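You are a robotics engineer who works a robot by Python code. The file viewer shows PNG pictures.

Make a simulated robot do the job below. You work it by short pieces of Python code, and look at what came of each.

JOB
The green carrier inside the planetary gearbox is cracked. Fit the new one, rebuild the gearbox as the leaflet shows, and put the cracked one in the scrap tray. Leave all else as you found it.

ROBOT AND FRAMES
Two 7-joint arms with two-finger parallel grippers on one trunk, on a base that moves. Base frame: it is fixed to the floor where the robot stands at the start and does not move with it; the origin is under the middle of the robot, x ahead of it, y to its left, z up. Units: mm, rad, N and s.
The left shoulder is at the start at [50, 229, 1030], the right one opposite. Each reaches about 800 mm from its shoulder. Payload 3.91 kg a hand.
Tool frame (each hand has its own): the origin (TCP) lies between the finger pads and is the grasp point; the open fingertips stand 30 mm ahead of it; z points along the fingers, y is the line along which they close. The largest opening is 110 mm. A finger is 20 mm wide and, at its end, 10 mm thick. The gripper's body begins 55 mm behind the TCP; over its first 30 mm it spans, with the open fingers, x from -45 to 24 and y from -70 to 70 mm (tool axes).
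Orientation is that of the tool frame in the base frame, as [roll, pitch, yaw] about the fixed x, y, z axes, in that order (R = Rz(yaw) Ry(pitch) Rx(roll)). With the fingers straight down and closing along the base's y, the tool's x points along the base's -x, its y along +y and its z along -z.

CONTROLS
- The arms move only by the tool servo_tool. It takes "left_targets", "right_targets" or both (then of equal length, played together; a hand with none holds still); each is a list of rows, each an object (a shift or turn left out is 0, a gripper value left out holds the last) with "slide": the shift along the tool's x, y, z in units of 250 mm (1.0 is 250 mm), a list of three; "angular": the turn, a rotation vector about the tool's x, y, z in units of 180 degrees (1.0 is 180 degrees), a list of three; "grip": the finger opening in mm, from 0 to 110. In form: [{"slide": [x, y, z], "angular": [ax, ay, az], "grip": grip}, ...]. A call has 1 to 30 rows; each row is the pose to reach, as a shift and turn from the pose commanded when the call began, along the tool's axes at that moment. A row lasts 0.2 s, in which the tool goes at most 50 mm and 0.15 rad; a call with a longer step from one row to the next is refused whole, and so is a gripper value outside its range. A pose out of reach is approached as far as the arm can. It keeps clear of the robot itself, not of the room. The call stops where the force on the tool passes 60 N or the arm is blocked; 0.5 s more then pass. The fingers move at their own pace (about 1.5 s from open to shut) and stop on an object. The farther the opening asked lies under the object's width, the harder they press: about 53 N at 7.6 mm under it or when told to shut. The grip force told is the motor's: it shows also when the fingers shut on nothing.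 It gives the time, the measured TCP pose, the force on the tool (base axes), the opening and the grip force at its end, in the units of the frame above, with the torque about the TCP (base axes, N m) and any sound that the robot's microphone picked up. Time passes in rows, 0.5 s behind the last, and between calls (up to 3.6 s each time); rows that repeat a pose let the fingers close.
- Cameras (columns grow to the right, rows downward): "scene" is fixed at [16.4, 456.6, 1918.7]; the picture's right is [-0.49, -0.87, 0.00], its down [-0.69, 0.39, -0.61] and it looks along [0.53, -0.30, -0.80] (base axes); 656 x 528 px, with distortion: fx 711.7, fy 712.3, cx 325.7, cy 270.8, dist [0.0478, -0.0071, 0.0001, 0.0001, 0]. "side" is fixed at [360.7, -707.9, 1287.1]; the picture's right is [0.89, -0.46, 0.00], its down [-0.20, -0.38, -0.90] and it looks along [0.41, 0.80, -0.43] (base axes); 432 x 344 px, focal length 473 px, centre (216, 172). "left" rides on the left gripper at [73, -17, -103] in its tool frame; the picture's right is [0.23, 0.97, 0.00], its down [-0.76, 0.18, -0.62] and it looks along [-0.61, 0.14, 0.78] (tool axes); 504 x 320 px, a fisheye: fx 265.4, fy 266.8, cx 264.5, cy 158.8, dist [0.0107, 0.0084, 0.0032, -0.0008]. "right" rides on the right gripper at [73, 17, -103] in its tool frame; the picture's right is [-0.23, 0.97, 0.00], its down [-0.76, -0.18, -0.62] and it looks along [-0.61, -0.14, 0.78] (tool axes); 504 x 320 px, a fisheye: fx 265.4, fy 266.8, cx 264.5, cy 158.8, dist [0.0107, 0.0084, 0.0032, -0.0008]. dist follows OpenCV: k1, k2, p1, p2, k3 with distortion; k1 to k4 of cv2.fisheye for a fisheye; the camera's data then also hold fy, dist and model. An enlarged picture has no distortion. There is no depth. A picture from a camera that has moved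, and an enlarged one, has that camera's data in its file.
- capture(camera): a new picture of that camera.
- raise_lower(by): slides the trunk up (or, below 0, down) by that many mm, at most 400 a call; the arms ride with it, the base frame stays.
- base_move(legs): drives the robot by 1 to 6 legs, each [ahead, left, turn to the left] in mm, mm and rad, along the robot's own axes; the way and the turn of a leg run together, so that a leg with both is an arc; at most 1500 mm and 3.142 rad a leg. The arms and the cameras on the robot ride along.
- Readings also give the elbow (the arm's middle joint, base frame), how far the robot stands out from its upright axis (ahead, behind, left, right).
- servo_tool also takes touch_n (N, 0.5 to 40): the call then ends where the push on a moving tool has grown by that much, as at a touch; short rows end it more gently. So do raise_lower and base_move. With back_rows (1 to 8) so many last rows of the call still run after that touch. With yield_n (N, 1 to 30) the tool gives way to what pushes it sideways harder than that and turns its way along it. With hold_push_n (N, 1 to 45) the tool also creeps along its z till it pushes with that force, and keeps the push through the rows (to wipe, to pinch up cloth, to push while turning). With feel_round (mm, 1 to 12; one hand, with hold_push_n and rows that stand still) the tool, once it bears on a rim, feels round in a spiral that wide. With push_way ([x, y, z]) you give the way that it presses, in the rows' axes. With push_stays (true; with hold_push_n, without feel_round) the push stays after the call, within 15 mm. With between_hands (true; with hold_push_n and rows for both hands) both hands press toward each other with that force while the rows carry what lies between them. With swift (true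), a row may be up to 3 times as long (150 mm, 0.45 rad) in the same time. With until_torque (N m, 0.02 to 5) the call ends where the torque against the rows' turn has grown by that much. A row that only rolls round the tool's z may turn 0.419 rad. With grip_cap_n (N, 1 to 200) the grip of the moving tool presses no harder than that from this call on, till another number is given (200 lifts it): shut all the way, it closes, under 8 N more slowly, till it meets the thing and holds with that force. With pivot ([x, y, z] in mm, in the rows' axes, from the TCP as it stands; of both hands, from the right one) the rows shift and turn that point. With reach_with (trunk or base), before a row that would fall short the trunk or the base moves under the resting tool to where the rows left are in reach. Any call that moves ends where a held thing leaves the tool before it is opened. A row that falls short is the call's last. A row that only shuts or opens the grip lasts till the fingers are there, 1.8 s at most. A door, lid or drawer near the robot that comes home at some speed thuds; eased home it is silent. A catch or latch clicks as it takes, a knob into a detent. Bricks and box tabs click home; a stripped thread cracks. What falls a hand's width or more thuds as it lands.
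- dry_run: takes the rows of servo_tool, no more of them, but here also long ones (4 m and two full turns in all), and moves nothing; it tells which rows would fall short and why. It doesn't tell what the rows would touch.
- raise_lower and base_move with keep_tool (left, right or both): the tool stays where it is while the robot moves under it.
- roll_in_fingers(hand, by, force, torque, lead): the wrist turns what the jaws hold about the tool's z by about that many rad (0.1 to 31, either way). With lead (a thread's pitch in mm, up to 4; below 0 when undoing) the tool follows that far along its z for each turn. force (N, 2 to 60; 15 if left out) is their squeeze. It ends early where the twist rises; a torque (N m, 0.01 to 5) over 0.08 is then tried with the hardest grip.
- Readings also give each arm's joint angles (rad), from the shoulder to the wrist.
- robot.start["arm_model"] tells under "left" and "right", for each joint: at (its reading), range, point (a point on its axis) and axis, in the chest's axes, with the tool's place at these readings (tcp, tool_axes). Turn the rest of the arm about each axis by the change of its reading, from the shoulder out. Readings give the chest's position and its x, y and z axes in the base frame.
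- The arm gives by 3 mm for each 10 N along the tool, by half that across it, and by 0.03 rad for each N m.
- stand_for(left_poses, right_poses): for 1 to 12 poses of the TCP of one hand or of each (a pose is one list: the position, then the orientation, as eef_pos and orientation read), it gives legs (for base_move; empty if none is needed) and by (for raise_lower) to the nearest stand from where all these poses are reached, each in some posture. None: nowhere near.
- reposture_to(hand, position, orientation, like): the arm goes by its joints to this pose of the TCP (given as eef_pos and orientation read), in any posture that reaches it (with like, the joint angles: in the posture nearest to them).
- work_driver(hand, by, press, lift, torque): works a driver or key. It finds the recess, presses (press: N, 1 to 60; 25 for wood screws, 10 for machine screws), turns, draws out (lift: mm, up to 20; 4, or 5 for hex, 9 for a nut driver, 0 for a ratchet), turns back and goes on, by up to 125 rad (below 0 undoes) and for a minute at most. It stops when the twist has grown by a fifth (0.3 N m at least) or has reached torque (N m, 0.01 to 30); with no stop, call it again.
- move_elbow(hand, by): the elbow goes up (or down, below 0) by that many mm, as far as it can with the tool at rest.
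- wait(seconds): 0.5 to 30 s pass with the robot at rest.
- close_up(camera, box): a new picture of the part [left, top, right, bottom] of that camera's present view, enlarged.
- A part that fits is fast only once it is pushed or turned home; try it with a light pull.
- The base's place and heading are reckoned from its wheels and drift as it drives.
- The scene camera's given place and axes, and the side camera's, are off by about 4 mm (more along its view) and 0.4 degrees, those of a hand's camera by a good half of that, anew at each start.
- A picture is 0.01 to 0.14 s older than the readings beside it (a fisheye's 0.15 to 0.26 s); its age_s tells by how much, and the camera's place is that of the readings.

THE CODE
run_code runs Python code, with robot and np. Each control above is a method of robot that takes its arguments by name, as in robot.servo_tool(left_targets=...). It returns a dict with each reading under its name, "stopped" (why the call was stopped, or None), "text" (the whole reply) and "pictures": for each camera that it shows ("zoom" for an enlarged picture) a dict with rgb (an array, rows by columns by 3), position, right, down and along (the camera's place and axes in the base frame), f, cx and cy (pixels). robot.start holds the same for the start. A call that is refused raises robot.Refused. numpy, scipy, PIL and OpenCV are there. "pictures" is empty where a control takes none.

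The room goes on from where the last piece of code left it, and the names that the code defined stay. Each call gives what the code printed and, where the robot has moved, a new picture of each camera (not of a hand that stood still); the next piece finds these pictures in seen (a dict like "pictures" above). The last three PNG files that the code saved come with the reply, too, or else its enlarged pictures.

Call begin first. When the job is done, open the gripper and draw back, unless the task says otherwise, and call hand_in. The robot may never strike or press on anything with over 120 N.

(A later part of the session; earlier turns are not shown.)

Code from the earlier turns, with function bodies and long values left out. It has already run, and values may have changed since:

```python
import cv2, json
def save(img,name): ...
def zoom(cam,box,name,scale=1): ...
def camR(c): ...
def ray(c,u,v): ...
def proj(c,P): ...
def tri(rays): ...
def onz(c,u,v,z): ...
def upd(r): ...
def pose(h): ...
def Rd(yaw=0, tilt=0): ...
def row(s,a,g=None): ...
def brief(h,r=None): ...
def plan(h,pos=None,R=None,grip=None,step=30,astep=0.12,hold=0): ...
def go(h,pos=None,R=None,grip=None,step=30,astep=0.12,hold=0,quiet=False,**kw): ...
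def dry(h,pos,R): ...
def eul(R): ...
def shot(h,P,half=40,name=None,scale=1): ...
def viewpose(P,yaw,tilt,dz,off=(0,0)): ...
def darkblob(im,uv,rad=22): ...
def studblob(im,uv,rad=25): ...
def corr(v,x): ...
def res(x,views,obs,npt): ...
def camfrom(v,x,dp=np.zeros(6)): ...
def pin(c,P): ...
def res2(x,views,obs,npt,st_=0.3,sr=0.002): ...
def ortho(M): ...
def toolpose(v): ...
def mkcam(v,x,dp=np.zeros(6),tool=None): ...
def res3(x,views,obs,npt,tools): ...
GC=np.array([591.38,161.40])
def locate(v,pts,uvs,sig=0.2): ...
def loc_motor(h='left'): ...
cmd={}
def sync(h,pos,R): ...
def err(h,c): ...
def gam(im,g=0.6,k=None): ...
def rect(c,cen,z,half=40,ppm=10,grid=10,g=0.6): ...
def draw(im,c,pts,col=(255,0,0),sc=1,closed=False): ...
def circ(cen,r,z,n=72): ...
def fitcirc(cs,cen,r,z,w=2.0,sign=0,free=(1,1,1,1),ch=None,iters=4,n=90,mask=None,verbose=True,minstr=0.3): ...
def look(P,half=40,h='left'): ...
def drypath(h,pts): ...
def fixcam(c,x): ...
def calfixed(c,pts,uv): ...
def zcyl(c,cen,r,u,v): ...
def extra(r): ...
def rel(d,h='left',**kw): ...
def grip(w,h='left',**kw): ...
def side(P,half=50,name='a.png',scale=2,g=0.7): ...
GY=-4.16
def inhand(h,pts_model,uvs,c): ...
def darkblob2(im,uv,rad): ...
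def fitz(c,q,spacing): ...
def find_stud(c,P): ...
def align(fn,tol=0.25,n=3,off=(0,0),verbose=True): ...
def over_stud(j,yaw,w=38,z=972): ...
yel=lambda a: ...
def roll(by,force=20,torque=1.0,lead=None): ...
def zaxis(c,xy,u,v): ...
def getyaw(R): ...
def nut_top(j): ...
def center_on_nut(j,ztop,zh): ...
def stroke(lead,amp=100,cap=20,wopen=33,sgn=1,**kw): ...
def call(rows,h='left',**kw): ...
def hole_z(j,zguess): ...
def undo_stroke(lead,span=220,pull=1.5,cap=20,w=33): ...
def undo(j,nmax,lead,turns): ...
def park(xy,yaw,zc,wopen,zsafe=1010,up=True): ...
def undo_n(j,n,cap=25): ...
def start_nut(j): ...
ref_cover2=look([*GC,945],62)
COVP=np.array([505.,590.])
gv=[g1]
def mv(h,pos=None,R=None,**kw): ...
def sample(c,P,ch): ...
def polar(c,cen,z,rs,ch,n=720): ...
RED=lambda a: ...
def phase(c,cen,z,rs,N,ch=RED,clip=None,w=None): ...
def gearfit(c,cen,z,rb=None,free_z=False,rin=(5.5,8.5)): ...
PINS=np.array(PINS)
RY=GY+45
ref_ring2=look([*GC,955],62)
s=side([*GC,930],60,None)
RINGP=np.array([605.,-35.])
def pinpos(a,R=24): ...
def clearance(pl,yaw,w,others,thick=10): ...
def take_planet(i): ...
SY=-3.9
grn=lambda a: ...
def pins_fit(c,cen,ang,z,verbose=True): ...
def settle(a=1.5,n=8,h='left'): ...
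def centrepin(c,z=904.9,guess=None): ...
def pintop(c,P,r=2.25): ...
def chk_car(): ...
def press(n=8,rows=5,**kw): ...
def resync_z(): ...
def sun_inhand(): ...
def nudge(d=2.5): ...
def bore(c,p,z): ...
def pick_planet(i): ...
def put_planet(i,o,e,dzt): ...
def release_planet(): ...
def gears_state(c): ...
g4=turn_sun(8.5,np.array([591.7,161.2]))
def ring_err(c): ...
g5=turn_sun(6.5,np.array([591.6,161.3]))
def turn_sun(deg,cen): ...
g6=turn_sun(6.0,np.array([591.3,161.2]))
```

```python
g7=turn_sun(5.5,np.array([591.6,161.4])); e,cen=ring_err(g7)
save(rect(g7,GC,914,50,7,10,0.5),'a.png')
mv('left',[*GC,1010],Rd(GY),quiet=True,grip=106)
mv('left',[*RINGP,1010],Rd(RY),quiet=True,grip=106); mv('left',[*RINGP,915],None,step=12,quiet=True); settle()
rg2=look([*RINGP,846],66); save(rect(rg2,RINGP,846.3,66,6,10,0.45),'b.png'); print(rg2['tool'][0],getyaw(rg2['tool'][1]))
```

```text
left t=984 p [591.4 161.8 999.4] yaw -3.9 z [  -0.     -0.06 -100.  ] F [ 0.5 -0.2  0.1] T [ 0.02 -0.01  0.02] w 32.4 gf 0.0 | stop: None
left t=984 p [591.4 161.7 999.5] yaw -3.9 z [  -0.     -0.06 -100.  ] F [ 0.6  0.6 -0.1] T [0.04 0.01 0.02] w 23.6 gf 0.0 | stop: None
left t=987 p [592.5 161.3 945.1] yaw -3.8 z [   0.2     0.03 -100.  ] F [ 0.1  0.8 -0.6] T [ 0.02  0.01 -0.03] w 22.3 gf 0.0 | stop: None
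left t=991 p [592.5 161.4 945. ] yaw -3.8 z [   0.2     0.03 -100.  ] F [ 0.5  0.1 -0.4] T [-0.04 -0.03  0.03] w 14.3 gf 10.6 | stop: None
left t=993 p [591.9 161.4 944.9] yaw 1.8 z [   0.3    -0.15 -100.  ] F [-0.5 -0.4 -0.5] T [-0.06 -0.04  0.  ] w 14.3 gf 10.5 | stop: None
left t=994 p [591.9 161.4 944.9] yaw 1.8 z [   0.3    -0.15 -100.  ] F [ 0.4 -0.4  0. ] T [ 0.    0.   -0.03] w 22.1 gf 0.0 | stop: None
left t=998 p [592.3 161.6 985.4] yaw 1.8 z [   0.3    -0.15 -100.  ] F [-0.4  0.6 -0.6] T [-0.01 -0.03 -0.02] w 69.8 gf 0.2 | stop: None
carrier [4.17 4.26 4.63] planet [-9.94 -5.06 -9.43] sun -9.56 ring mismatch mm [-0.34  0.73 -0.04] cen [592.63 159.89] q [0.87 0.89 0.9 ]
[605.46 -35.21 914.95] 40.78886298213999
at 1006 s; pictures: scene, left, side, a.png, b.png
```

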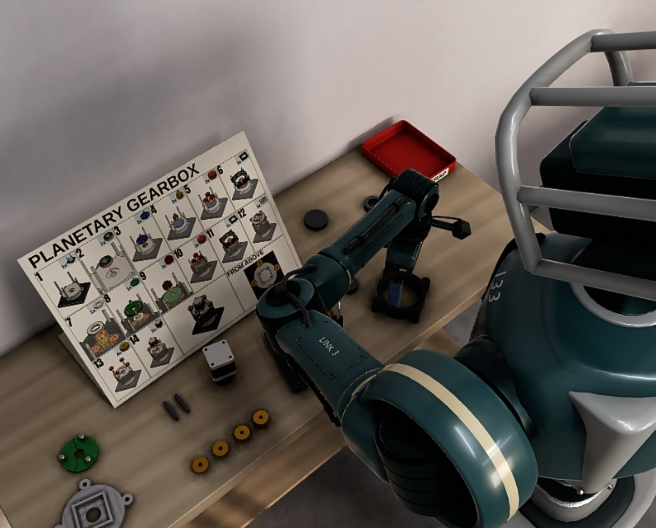

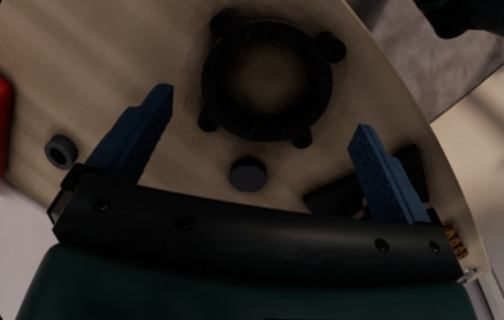

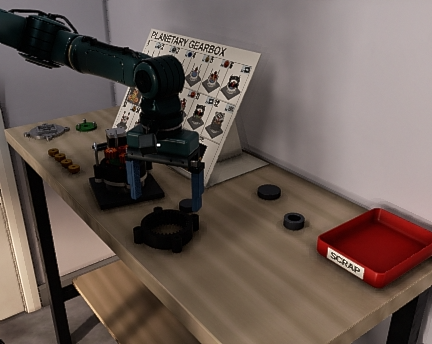

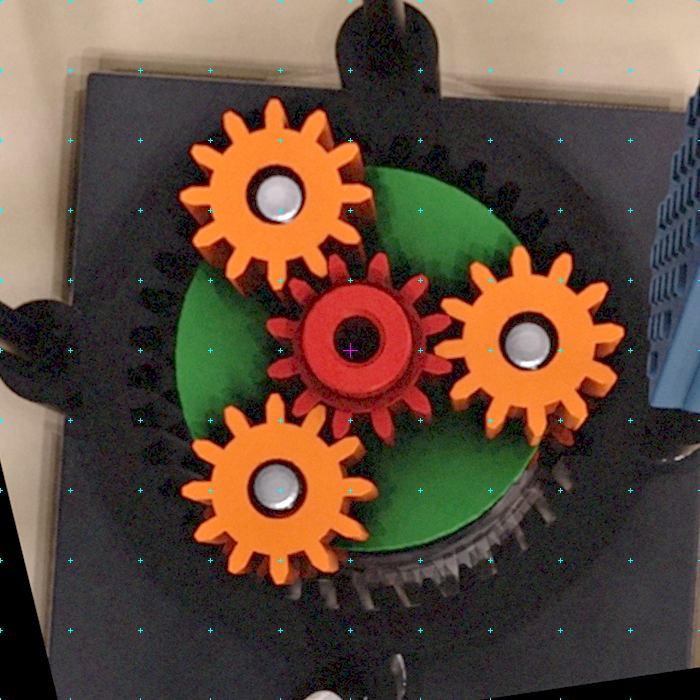

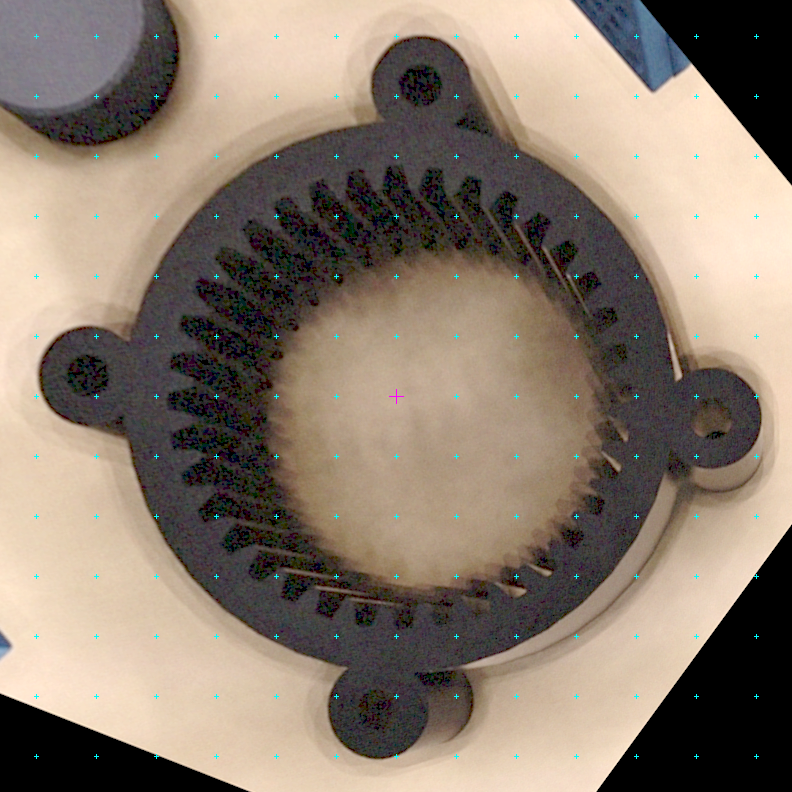

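```python
def lugs_fit(c,cen,ang,z,r=8.2,ch=None,sign=1,holes=False):
    F=[]
    for k in range(4):
        a=ang+90*k; p=np.array(cen[:2])+52*np.array([np.cos(np.radians(a)),np.sin(np.radians(a))])
        try:
            if holes: F.append(fitcirc([c],p,3.5,z,w=1.5,sign=sign,ch=ch,free=(1,1,1,0),verbose=False))
            else: F.append(fitcirc([c],p,r,z,w=1.5,sign=sign,ch=ch,free=(1,1,1,0),verbose=False,mask=lambda kk,t:np.abs((t-a+180)%360-180)<120))
        except Exception as ex: F.append(np.full(4,np.nan))
    return np.array(F)
def rigid(F,ang0,ok=None):
    ok=np.isfinite(F[:,0]) if ok is None else ok
    M=52*np.array([[np.cos(np.radians(ang0+90*k)),np.sin(np.radians(ang0+90*k))] for k in range(4)])[ok]; X=F[ok,:2]
    m=(M-M.mean(0))@[1,1j]; x=(X-X.mean(0))@[1,1j]; s=(x*m.conj()).sum()/(abs(m)**2).sum(); cen=X.mean(0)@[1,1j]-s*(M.mean(0)@[1,1j])
    return np.array([cen.real,cen.imag]),ang0+np.degrees(np.angle(s)),abs(s),np.abs(x-s*m).max()
blur=lambda a:np.log(cv2.GaussianBlur(a.mean(2),(0,0),1.0)+3)
F=lugs_fit(rg2,RINGP,-3.9,846.3,ch=blur,holes=True); print(F,rigid(F,GY))
xy=np.array([604.8,-35.4])
r=mv('left',[*xy,860.3],Rd(RY+0.3),step=5,touch_n=4,hold=2); assert not r['stopped']
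grip(0,grip_cap_n=35)
rel([0,0,20],step=4,quiet=True); mv('left',[*xy,1020],None,quiet=True)
mv('left',[*GC,1020],Rd(RY),quiet=True); mv('left',[*GC,1000],None,step=5,quiet=True); settle()
c=look([*GC,965],70); rh=c
save(np.hstack([rect(c,GC,c['tool'][0][2]-14,66,6,10,0.45),rect(c,GC,938.4,66,6,10,0.6)]),'a.png'); print(c['tool'][0],getyaw(c['tool'][1]))
```

```text
[[656.75 -39.17   3.44 846.3 ]
 [608.38  16.41   3.45 846.3 ]
 [552.73 -31.68   3.13 846.3 ]
 [601.22 -87.49   3.47 846.3 ]] (array([604.77, -35.48]), np.float64(-4.031420679873444), np.float64(1.002033101514708), np.float64(0.14976554326709407))
left t=1009 p [605.4 -35.4 861.5] yaw 41.2 z [  -0.09    0.4  -100.  ] F [0.5 0.3 0.1] T [ 0.   -0.01 -0.01] w 105.8 gf 0.1 | stop: None
left t=1010 p [605.4 -35.3 861.4] yaw 41.2 z [  -0.09    0.4  -100.  ] F [ 0.7  0.5 -0.2] T [ 0.02 -0.03  0.01] w 89.7 gf 30.3 | stop: None
[ 591.8   162.44 1000.14] 40.694255841467445
at 1018 s; pictures: scene, left, side, a.png
```

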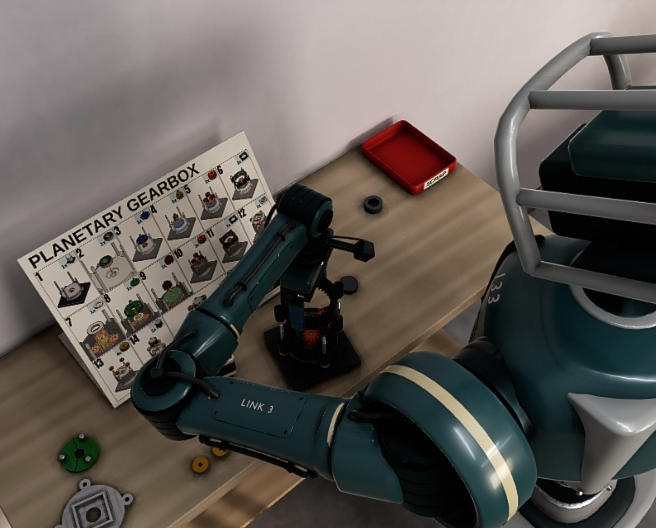

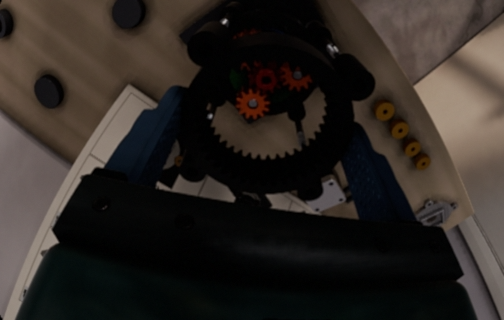

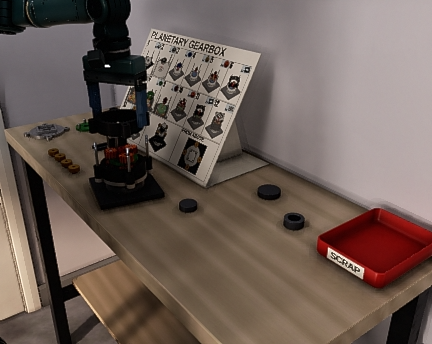

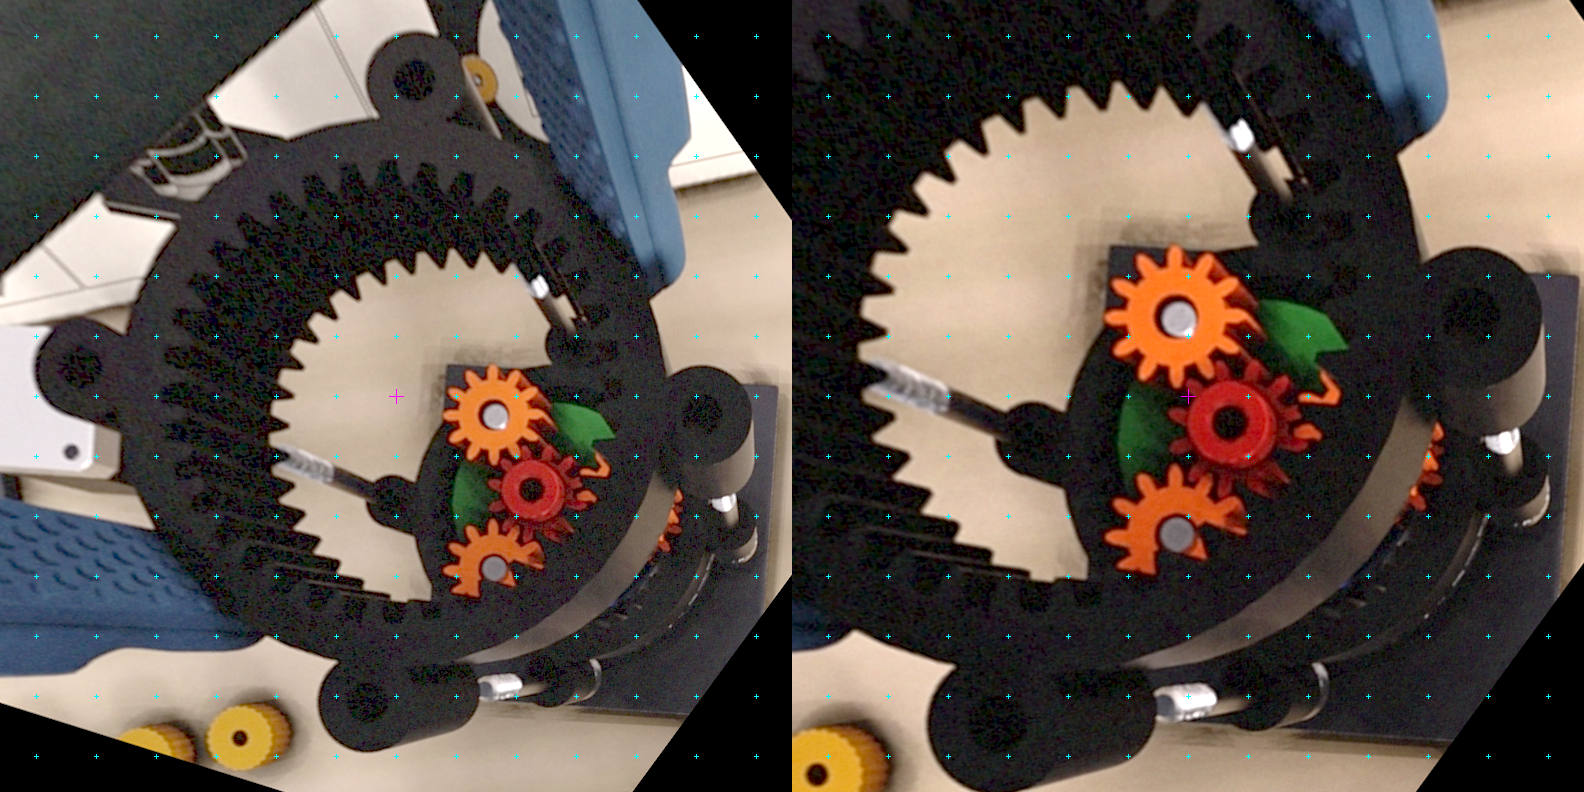

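```python
def ring_inhand(c,dz=15.0):
    p,R=c['tool']; F=lugs_fit(c,p,getyaw(R)-45,p[2]-dz,ch=blur,holes=True); cen,a,s,res=rigid(F,getyaw(R)-45)
    C=c['position']+(np.r_[cen,p[2]-dz]-c['position'])/s
    print('r',F[:,2],'scale %.4f res %.2f'%(s,res),'in tool',R.T@(np.r_[cen,p[2]-dz]-p),'scaled',R.T@(C-p),'ang',a-getyaw(R)+45); return R.T@(C-p),a-getyaw(R)+45
print('then'); ring_inhand(ref_ring2); print('now'); ring_inhand(rh)
mv('left',[*GC,984],None,step=4,quiet=True); settle()
c=look([*GC,955],62); o,da=ring_inhand(c); print(c['tool'][0],ref_ring2['tool'][0],getyaw(c['tool'][1]),getyaw(ref_ring2['tool'][1]))
sn=side([*GC,930],60,None)
save(np.hstack([rect(x,GC,938.4,66,6,10,0.6) for x in(ref_ring2,c)]),'a.png')
save(np.hstack([cv2.resize(gam(x['rgb'],0.5),None,fx=1.9,fy=1.9,interpolation=cv2.INTER_CUBIC) for x in(s,sn)]),'b.png')
```

```text
then
r [3.39 3.44 3.24 3.05] scale 1.0094 res 0.10 in tool [-1.14 -0.23 15.  ] scaled [-0.45 -0.4  13.92] ang 0.2840576272607649
now
r [3.41 3.41 3.43 3.44] scale 1.0076 res 0.15 in tool [-0.76 -0.25 15.  ] scaled [-0.21 -0.38 14.13] ang -0.048889138232411256
r [3.42 3.41 3.54 3.31] scale 1.0093 res 0.12 in tool [-0.75 -0.24 15.  ] scaled [-0.07 -0.41 13.93] ang -0.11127663758752959
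[590.68 161.18 984.09] [590.99 161.8  984.32] 40.69681979274736 40.85188267944484
at 1022 s; pictures: scene, left, side, a.png, b.png
```

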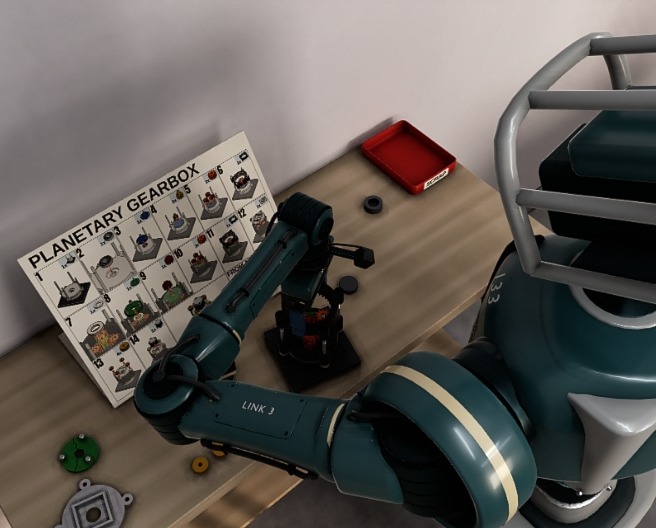

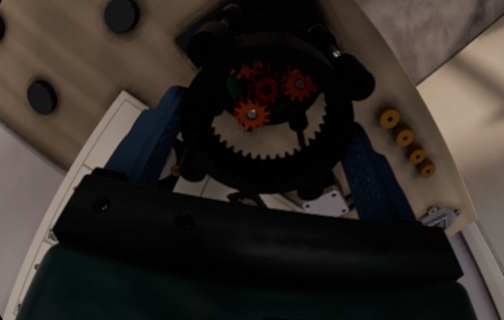

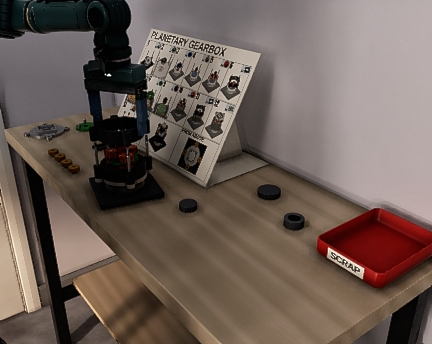

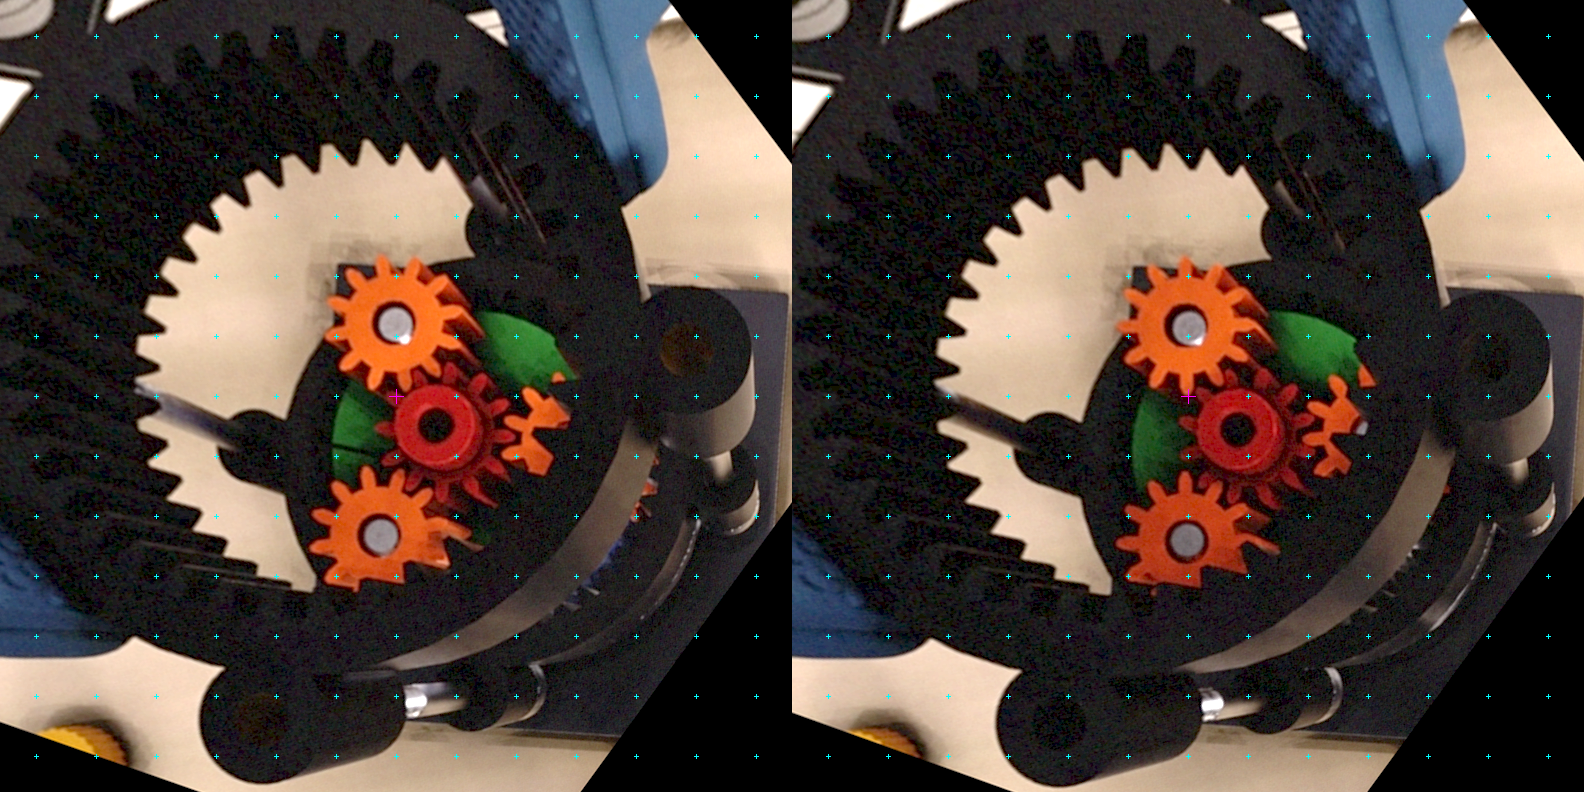

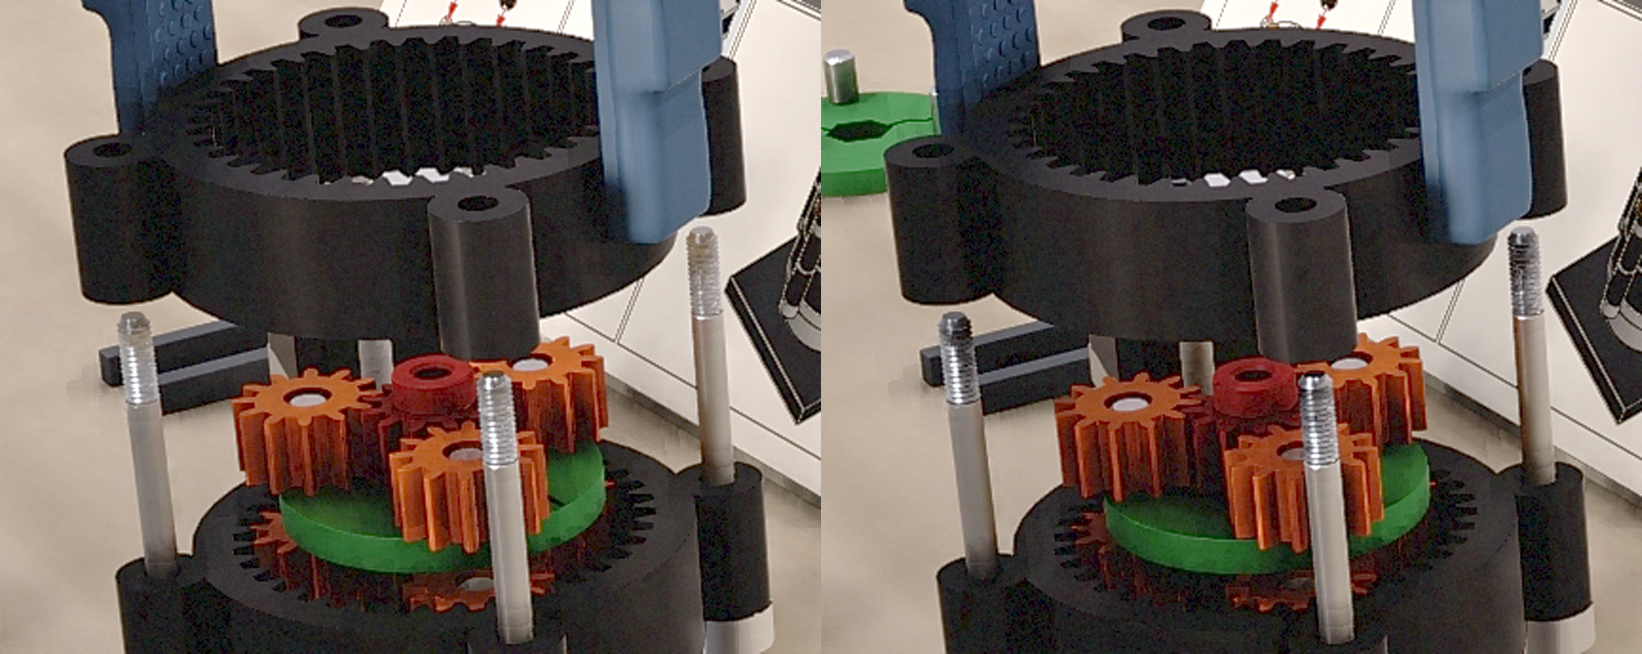

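```python
tgt=GC+[0.3,0.15]
mv('left',[*tgt,982],Rd(RY+0.35),step=1,hold=2,quiet=True)
r=mv('left',[*tgt,970],None,step=0.8,touch_n=4,hold=3); print(r.get('left_mean force'))
if not r['stopped']:
    r=mv('left',[*tgt,957],None,step=1.5,touch_n=4,hold=3); print(r.get('left_mean force'),r['left_wrist_torque'])
c=look([*GC,930],62); save(gam(c['rgb'],0.5),'a.png'); side([*GC,920],60,'b.png',1.9,0.5)
```

```text
left t=1026 p [591.6 161.1 969.5] yaw 41.2 z [   0.03   -0.19 -100.  ] F [ 0.3  0.  -1.7] T [0.04 0.02 0.03] w 89.7 gf 31.0 | stop: None
[0.28, 0.5, -0.66]
left t=1029 p [591.1 161.5 957.4] yaw 41.2 z [   0.03   -0.19 -100.  ] F [-0.2  0.  -0.7] T [0.01 0.04 0.04] w 89.7 gf 31.0 | stop: None
[0.46, -0.24, -0.72] [0.01, 0.04, 0.04]
at 1029 s; pictures: scene, left, side, a.png, b.png
```

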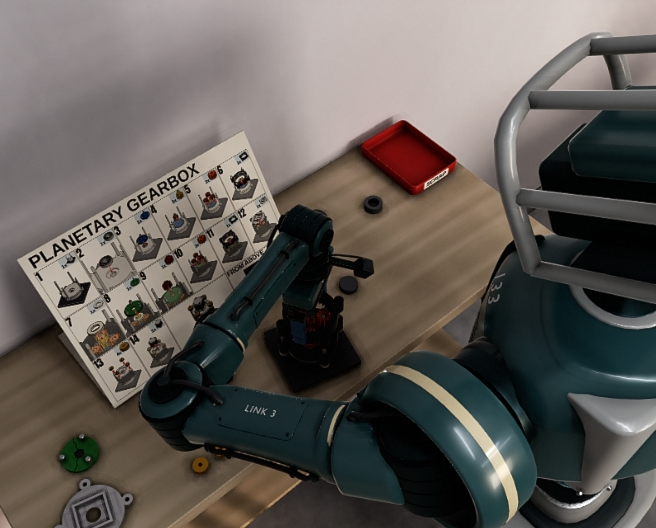

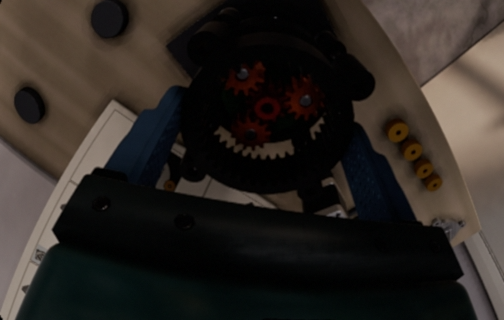

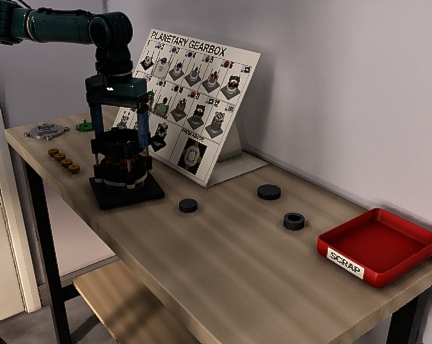

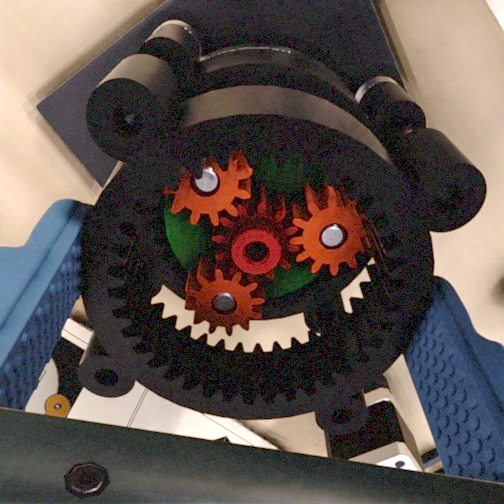

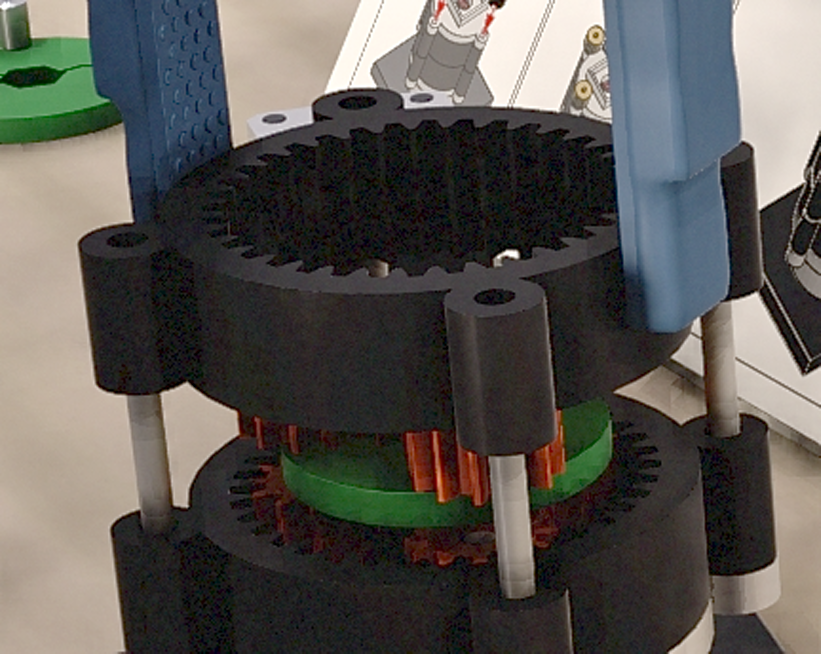

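```python
r=mv('left',[*tgt,947],None,step=0.7,touch_n=3,hold=3); print(r.get('left_mean force'))
if not r['stopped']:
    r=mv('left',[*tgt,924],None,step=1.2,touch_n=4)
    r=upd(robot.wait(seconds=0.6)); print(r['left_mean force'],r['left_wrist_torque'])
c=look([*GC,914],62); save(gam(c['rgb'],0.5),'a.png'); side([*GC,905],60,'b.png',1.9,0.45)
```

```text
left t=1033 p [590.7 162.2 946.9] yaw 41.2 z [   0.03   -0.19 -100.  ] F [ 0.7  0.3 -1.5] T [0.02 0.03 0.06] w 89.7 gf 30.7 | stop: None
[-0.04, 0.2, -0.79]
left t=1035 p [592.6 161.6 940.3] yaw 41.2 z [   0.03   -0.19 -100.  ] F [-1.7  1.  -0.8] T [0.04 0.02 0.02] w 89.7 gf 30.5 | stop: stopped in row 8 (left hand): the force on the tool changed by as much as was asked; the commanded pose now lies on the row's line, as far along as the tool got
[-1.29, 0.35, -0.54] [0.02, 0.07, 0.08]
at 1036 s; pictures: scene, left, side, a.png, b.png
```

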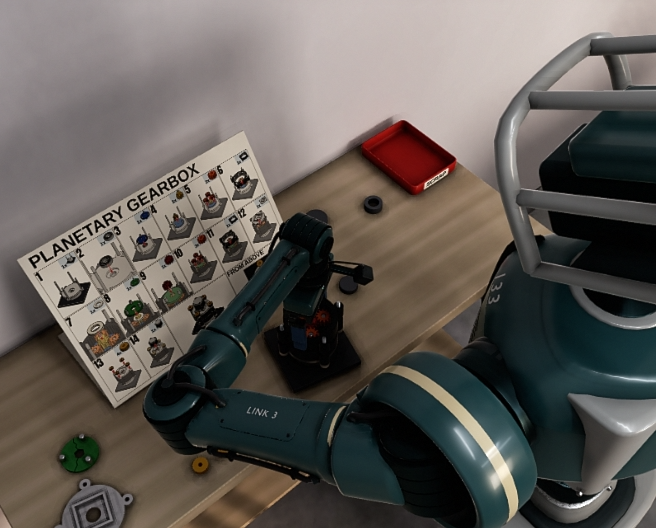

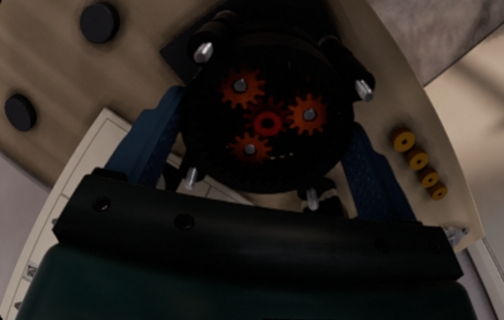

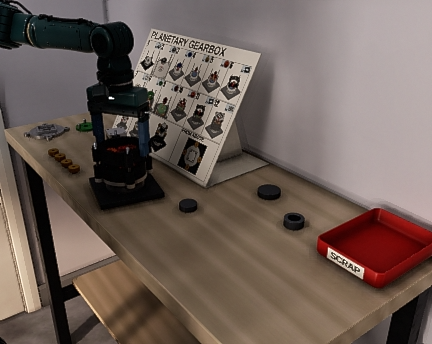

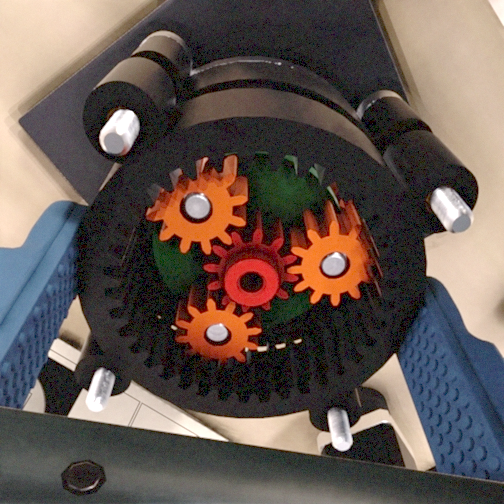

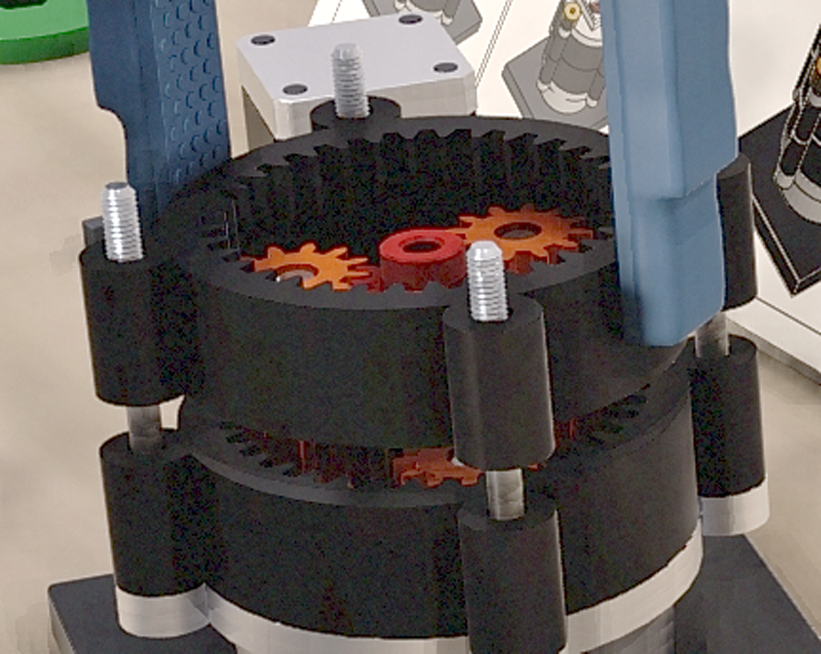

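```python
tgt=tgt+[-0.3,0.05]
mv('left',[*tgt,cmd['left'][0][2]],Rd(RY+0.45),hold=2,quiet=True)
r=mv('left',[*tgt,924],None,step=0.8,touch_n=5)
r=upd(robot.wait(seconds=0.6)); print(r['left_mean force'],r['left_wrist_torque'])
c=look([*GC,914],62); save(gam(c['rgb'],0.5),'a.png'); side([*GC,905],60,'b.png',1.9,0.45)
```

```text
left t=1041 p [590.9 161.5 928.1] yaw 41.2 z [   0.2     0.38 -100.  ] F [0.2 0.1 0.2] T [ 0.03  0.02 -0.02] w 89.7 gf 30.7 | stop: stopped in row 20 (left hand): the force on the tool changed by as much as was asked; the commanded pose now lies on the row's line, as far along as the tool got
[-0.06, -0.29, 0.01] [0.03, 0.0, -0.01]
at 1041 s; pictures: scene, left, side, a.png, b.png
```

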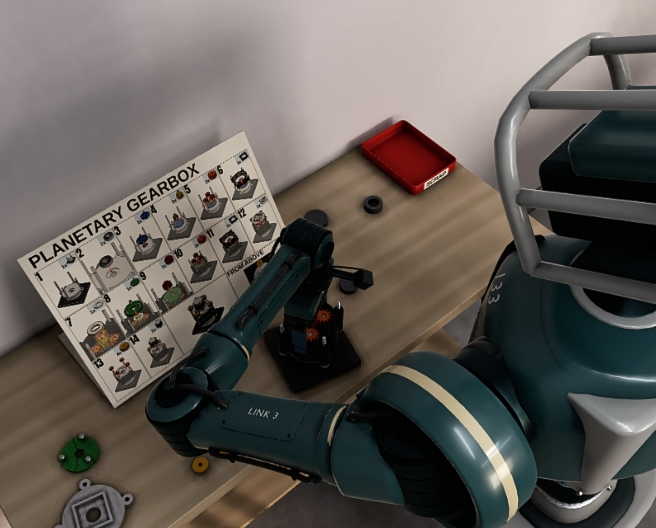

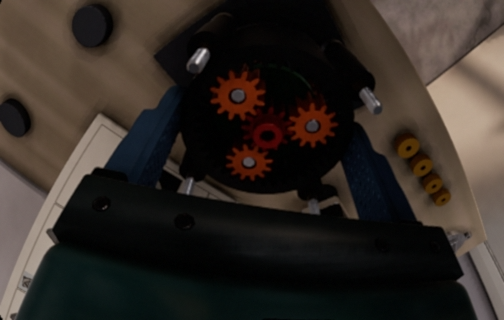

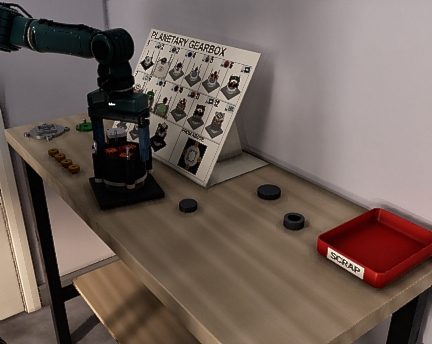

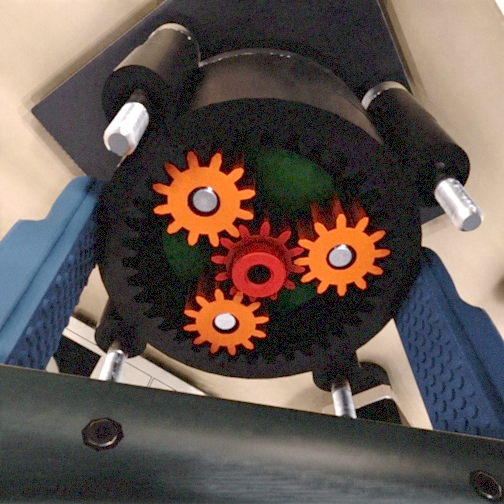

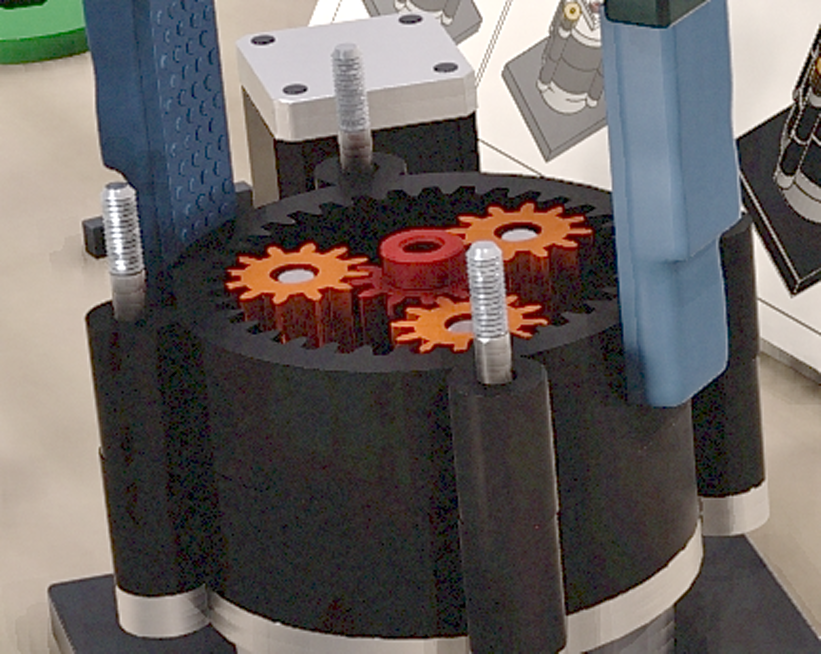

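```python
nudge(3.0); grip(106); mv('left',[*GC,1000],None,step=5,quiet=True)
mv('left',[GC[0]+5,GC[1],995],Rd(GY,18),step=8,hold=3,quiet=True)
g8=look([*GC,910],56); ring_err(g8); A=rect(g8,GC,914,60,6,10,0.45)
mv('left',[*GC,1020],Rd(GY),quiet=True,grip=62)
mv('left',[*COVP,1020],Rd(GY),quiet=True,grip=62); mv('left',[*COVP,905],None,step=12,quiet=True); settle()
cv2_=look([*COVP,830],68); print(cv2_['tool'][0],getyaw(cv2_['tool'][1]))
F=lugs_fit(cv2_,COVP,GY,828.2,holes=True); print(F,rigid(F,GY,np.abs(F[:,2]-3.45)<0.25)); fitcirc([cv2_],COVP,11.5,828.2,w=1.5,free=(1,1,1,0))
save(np.hstack([A,rect(cv2_,COVP,828.2,60,6,10,0.7)]),'a.png')
```

```text
push [-0.58, 0.29, 6.63] z 928.0
left t=1044 p [591.5 161.6 928.3] yaw 41.2 z [   0.2     0.38 -100.  ] F [0.4 0.9 1. ] T [ 0.01  0.02 -0.04] w 105.8 gf 0.1 | stop: None
carrier [4.35 4.22 4.43] planet [-8.62 -5.73 -9.49] sun -10.02 ring mismatch mm [ 0.02  0.57 -0.13] cen [591.86 160.71] q [0.78 0.72 0.82]
[505.83 589.44 905.09] -4.133558427184806
[[557.39 585.68   3.18 828.2 ]
 [509.19 641.22   3.26 828.2 ]
 [453.65 592.94   3.29 828.2 ]
 [501.86 537.43   3.25 828.2 ]] (array([505.53, 589.31]), np.float64(-4.021649636027306), np.float64(1.0003786832002548), np.float64(0.027694548115846852))
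circle [505.55 589.34  11.28 828.2 ] n 68 inl 1.00
at 1059 s; pictures: scene, left, side, a.png
```

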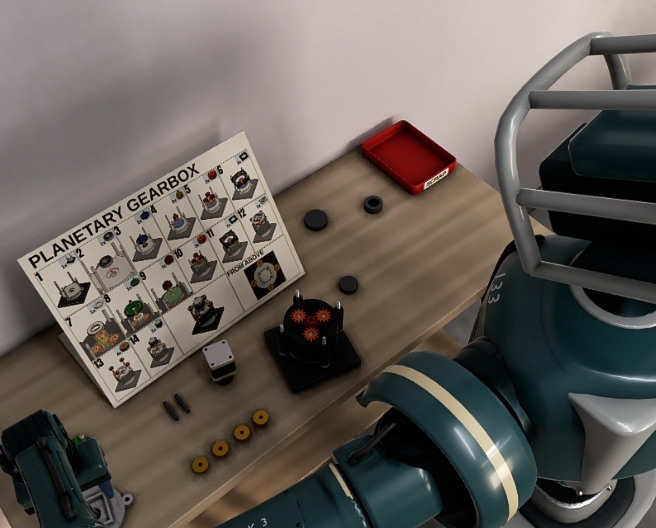

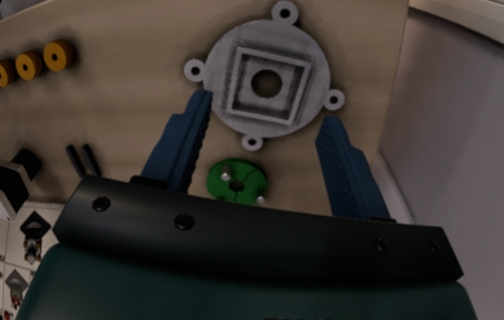

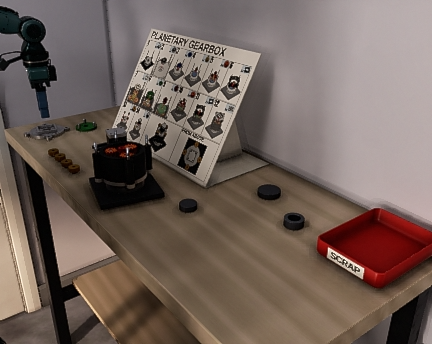

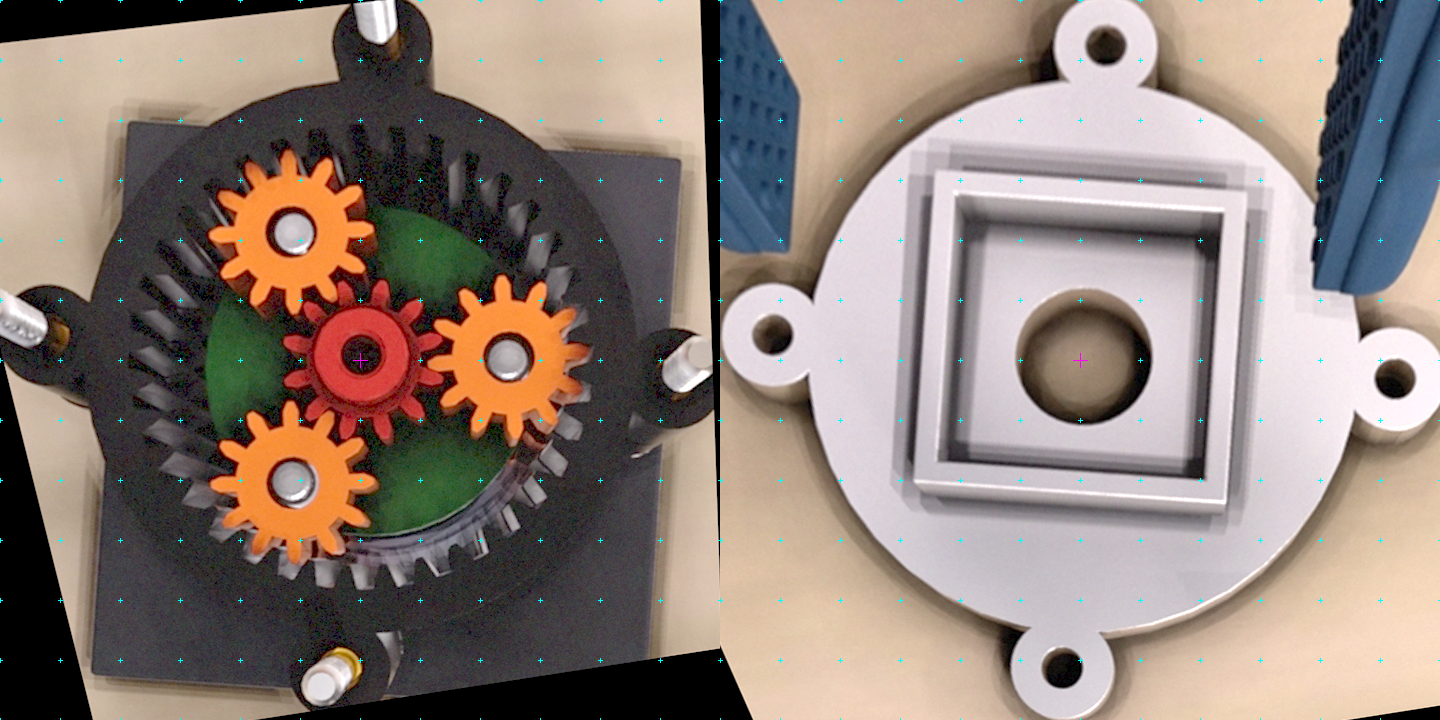

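```python
xy=np.array([505.1,589.6])
r=mv('left',[*xy,864],Rd(GY+0.1),step=5,touch_n=4,hold=1); assert not r['stopped']
r=mv('left',[*xy,854],None,step=1,touch_n=2.5); rel([0,0,1.0],hold=2)
grip(0,grip_cap_n=35)
rel([0,0,20],step=4,quiet=True); mv('left',[*xy,1020],None,quiet=True)
mv('left',[*GC,1020],Rd(GY),quiet=True,step=25); mv('left',[*GC,1000],None,step=5,quiet=True); settle()
def cover_inhand(c,dz=31.0):
    p,R=c['tool']; F=lugs_fit(c,p,getyaw(R),p[2]-dz,holes=True); ok=np.abs(F[:,2]-3.25)<0.3
    Fo=lugs_fit(c,p,getyaw(R),p[2]-dz,r=8.4)
    cen,a,s,res=rigid(F,getyaw(R),ok); C=c['position']+(np.r_[cen,p[2]-dz]-c['position'])/s
    print('r',F[:,2],'scale %.4f res %.2f'%(s,res),'in tool',R.T@(np.r_[cen,p[2]-dz]-p),'scaled',R.T@(C-p),'ang',a-getyaw(R)); return R.T@(C-p),a-getyaw(R)
print('then'); cover_inhand(ref_cover2); print('now'); c=look([*GC,965],70); o,da=cover_inhand(c); print(c['tool'][0],getyaw(c['tool'][1]))
save(np.hstack([rect(c,GC,c['tool'][0][2]-31,66,6,10,0.6),rect(c,GC,938.4,66,6,10,0.6)]),'a.png')
```

```text
left t=1062 p [505.3 590.3 864.4] yaw -4.1 z [  -0.1    -0.05 -100.  ] F [-0.8  0.9 -0.2] T [0.   0.   0.01] w 62.2 gf 0.0 | stop: None
left t=1064 p [504.7 589.3 857.9] yaw -4.1 z [  -0.09    0.17 -100.  ] F [-0.5 -0.6  1. ] T [ 0.01 -0.02 -0.01] w 62.1 gf 0.1 | stop: stopped in row 10 (left hand): the force on the tool changed by as much as was asked; the commanded pose now lies on the row's line, as far along as the tool got
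left t=1065 p [505.8 589.9 858.9] yaw -4.1 z [  -0.1    -0.05 -100.  ] F [-0.3 -0.4 -0.1] T [0.01 0.02 0.  ] w 62.0 gf 0.1 | stop: None
left t=1066 p [505.8 590.1 859. ] yaw -4.1 z [  -0.09    0.17 -100.  ] F [0.2 0.  0.2] T [-0.08 -0.05  0.  ] w 49.4 gf 30.2 | stop: None
then
r [3.13 3.28 2.67 3.38] scale 1.0055 res 0.03 in tool [-0.55 -0.18 31.  ] scaled [-0.15 -0.28 30.28] ang 0.13750854882103836
now
r [3.03 3.21 2.7  3.33] scale 1.0049 res 0.02 in tool [-0.64 -0.23 31.  ] scaled [-0.28 -0.32 30.36] ang 0.10850918830738276
[ 592.17  160.92 1000.  ] -4.118435781484674
at 1077 s; pictures: scene, left, side, a.png
```

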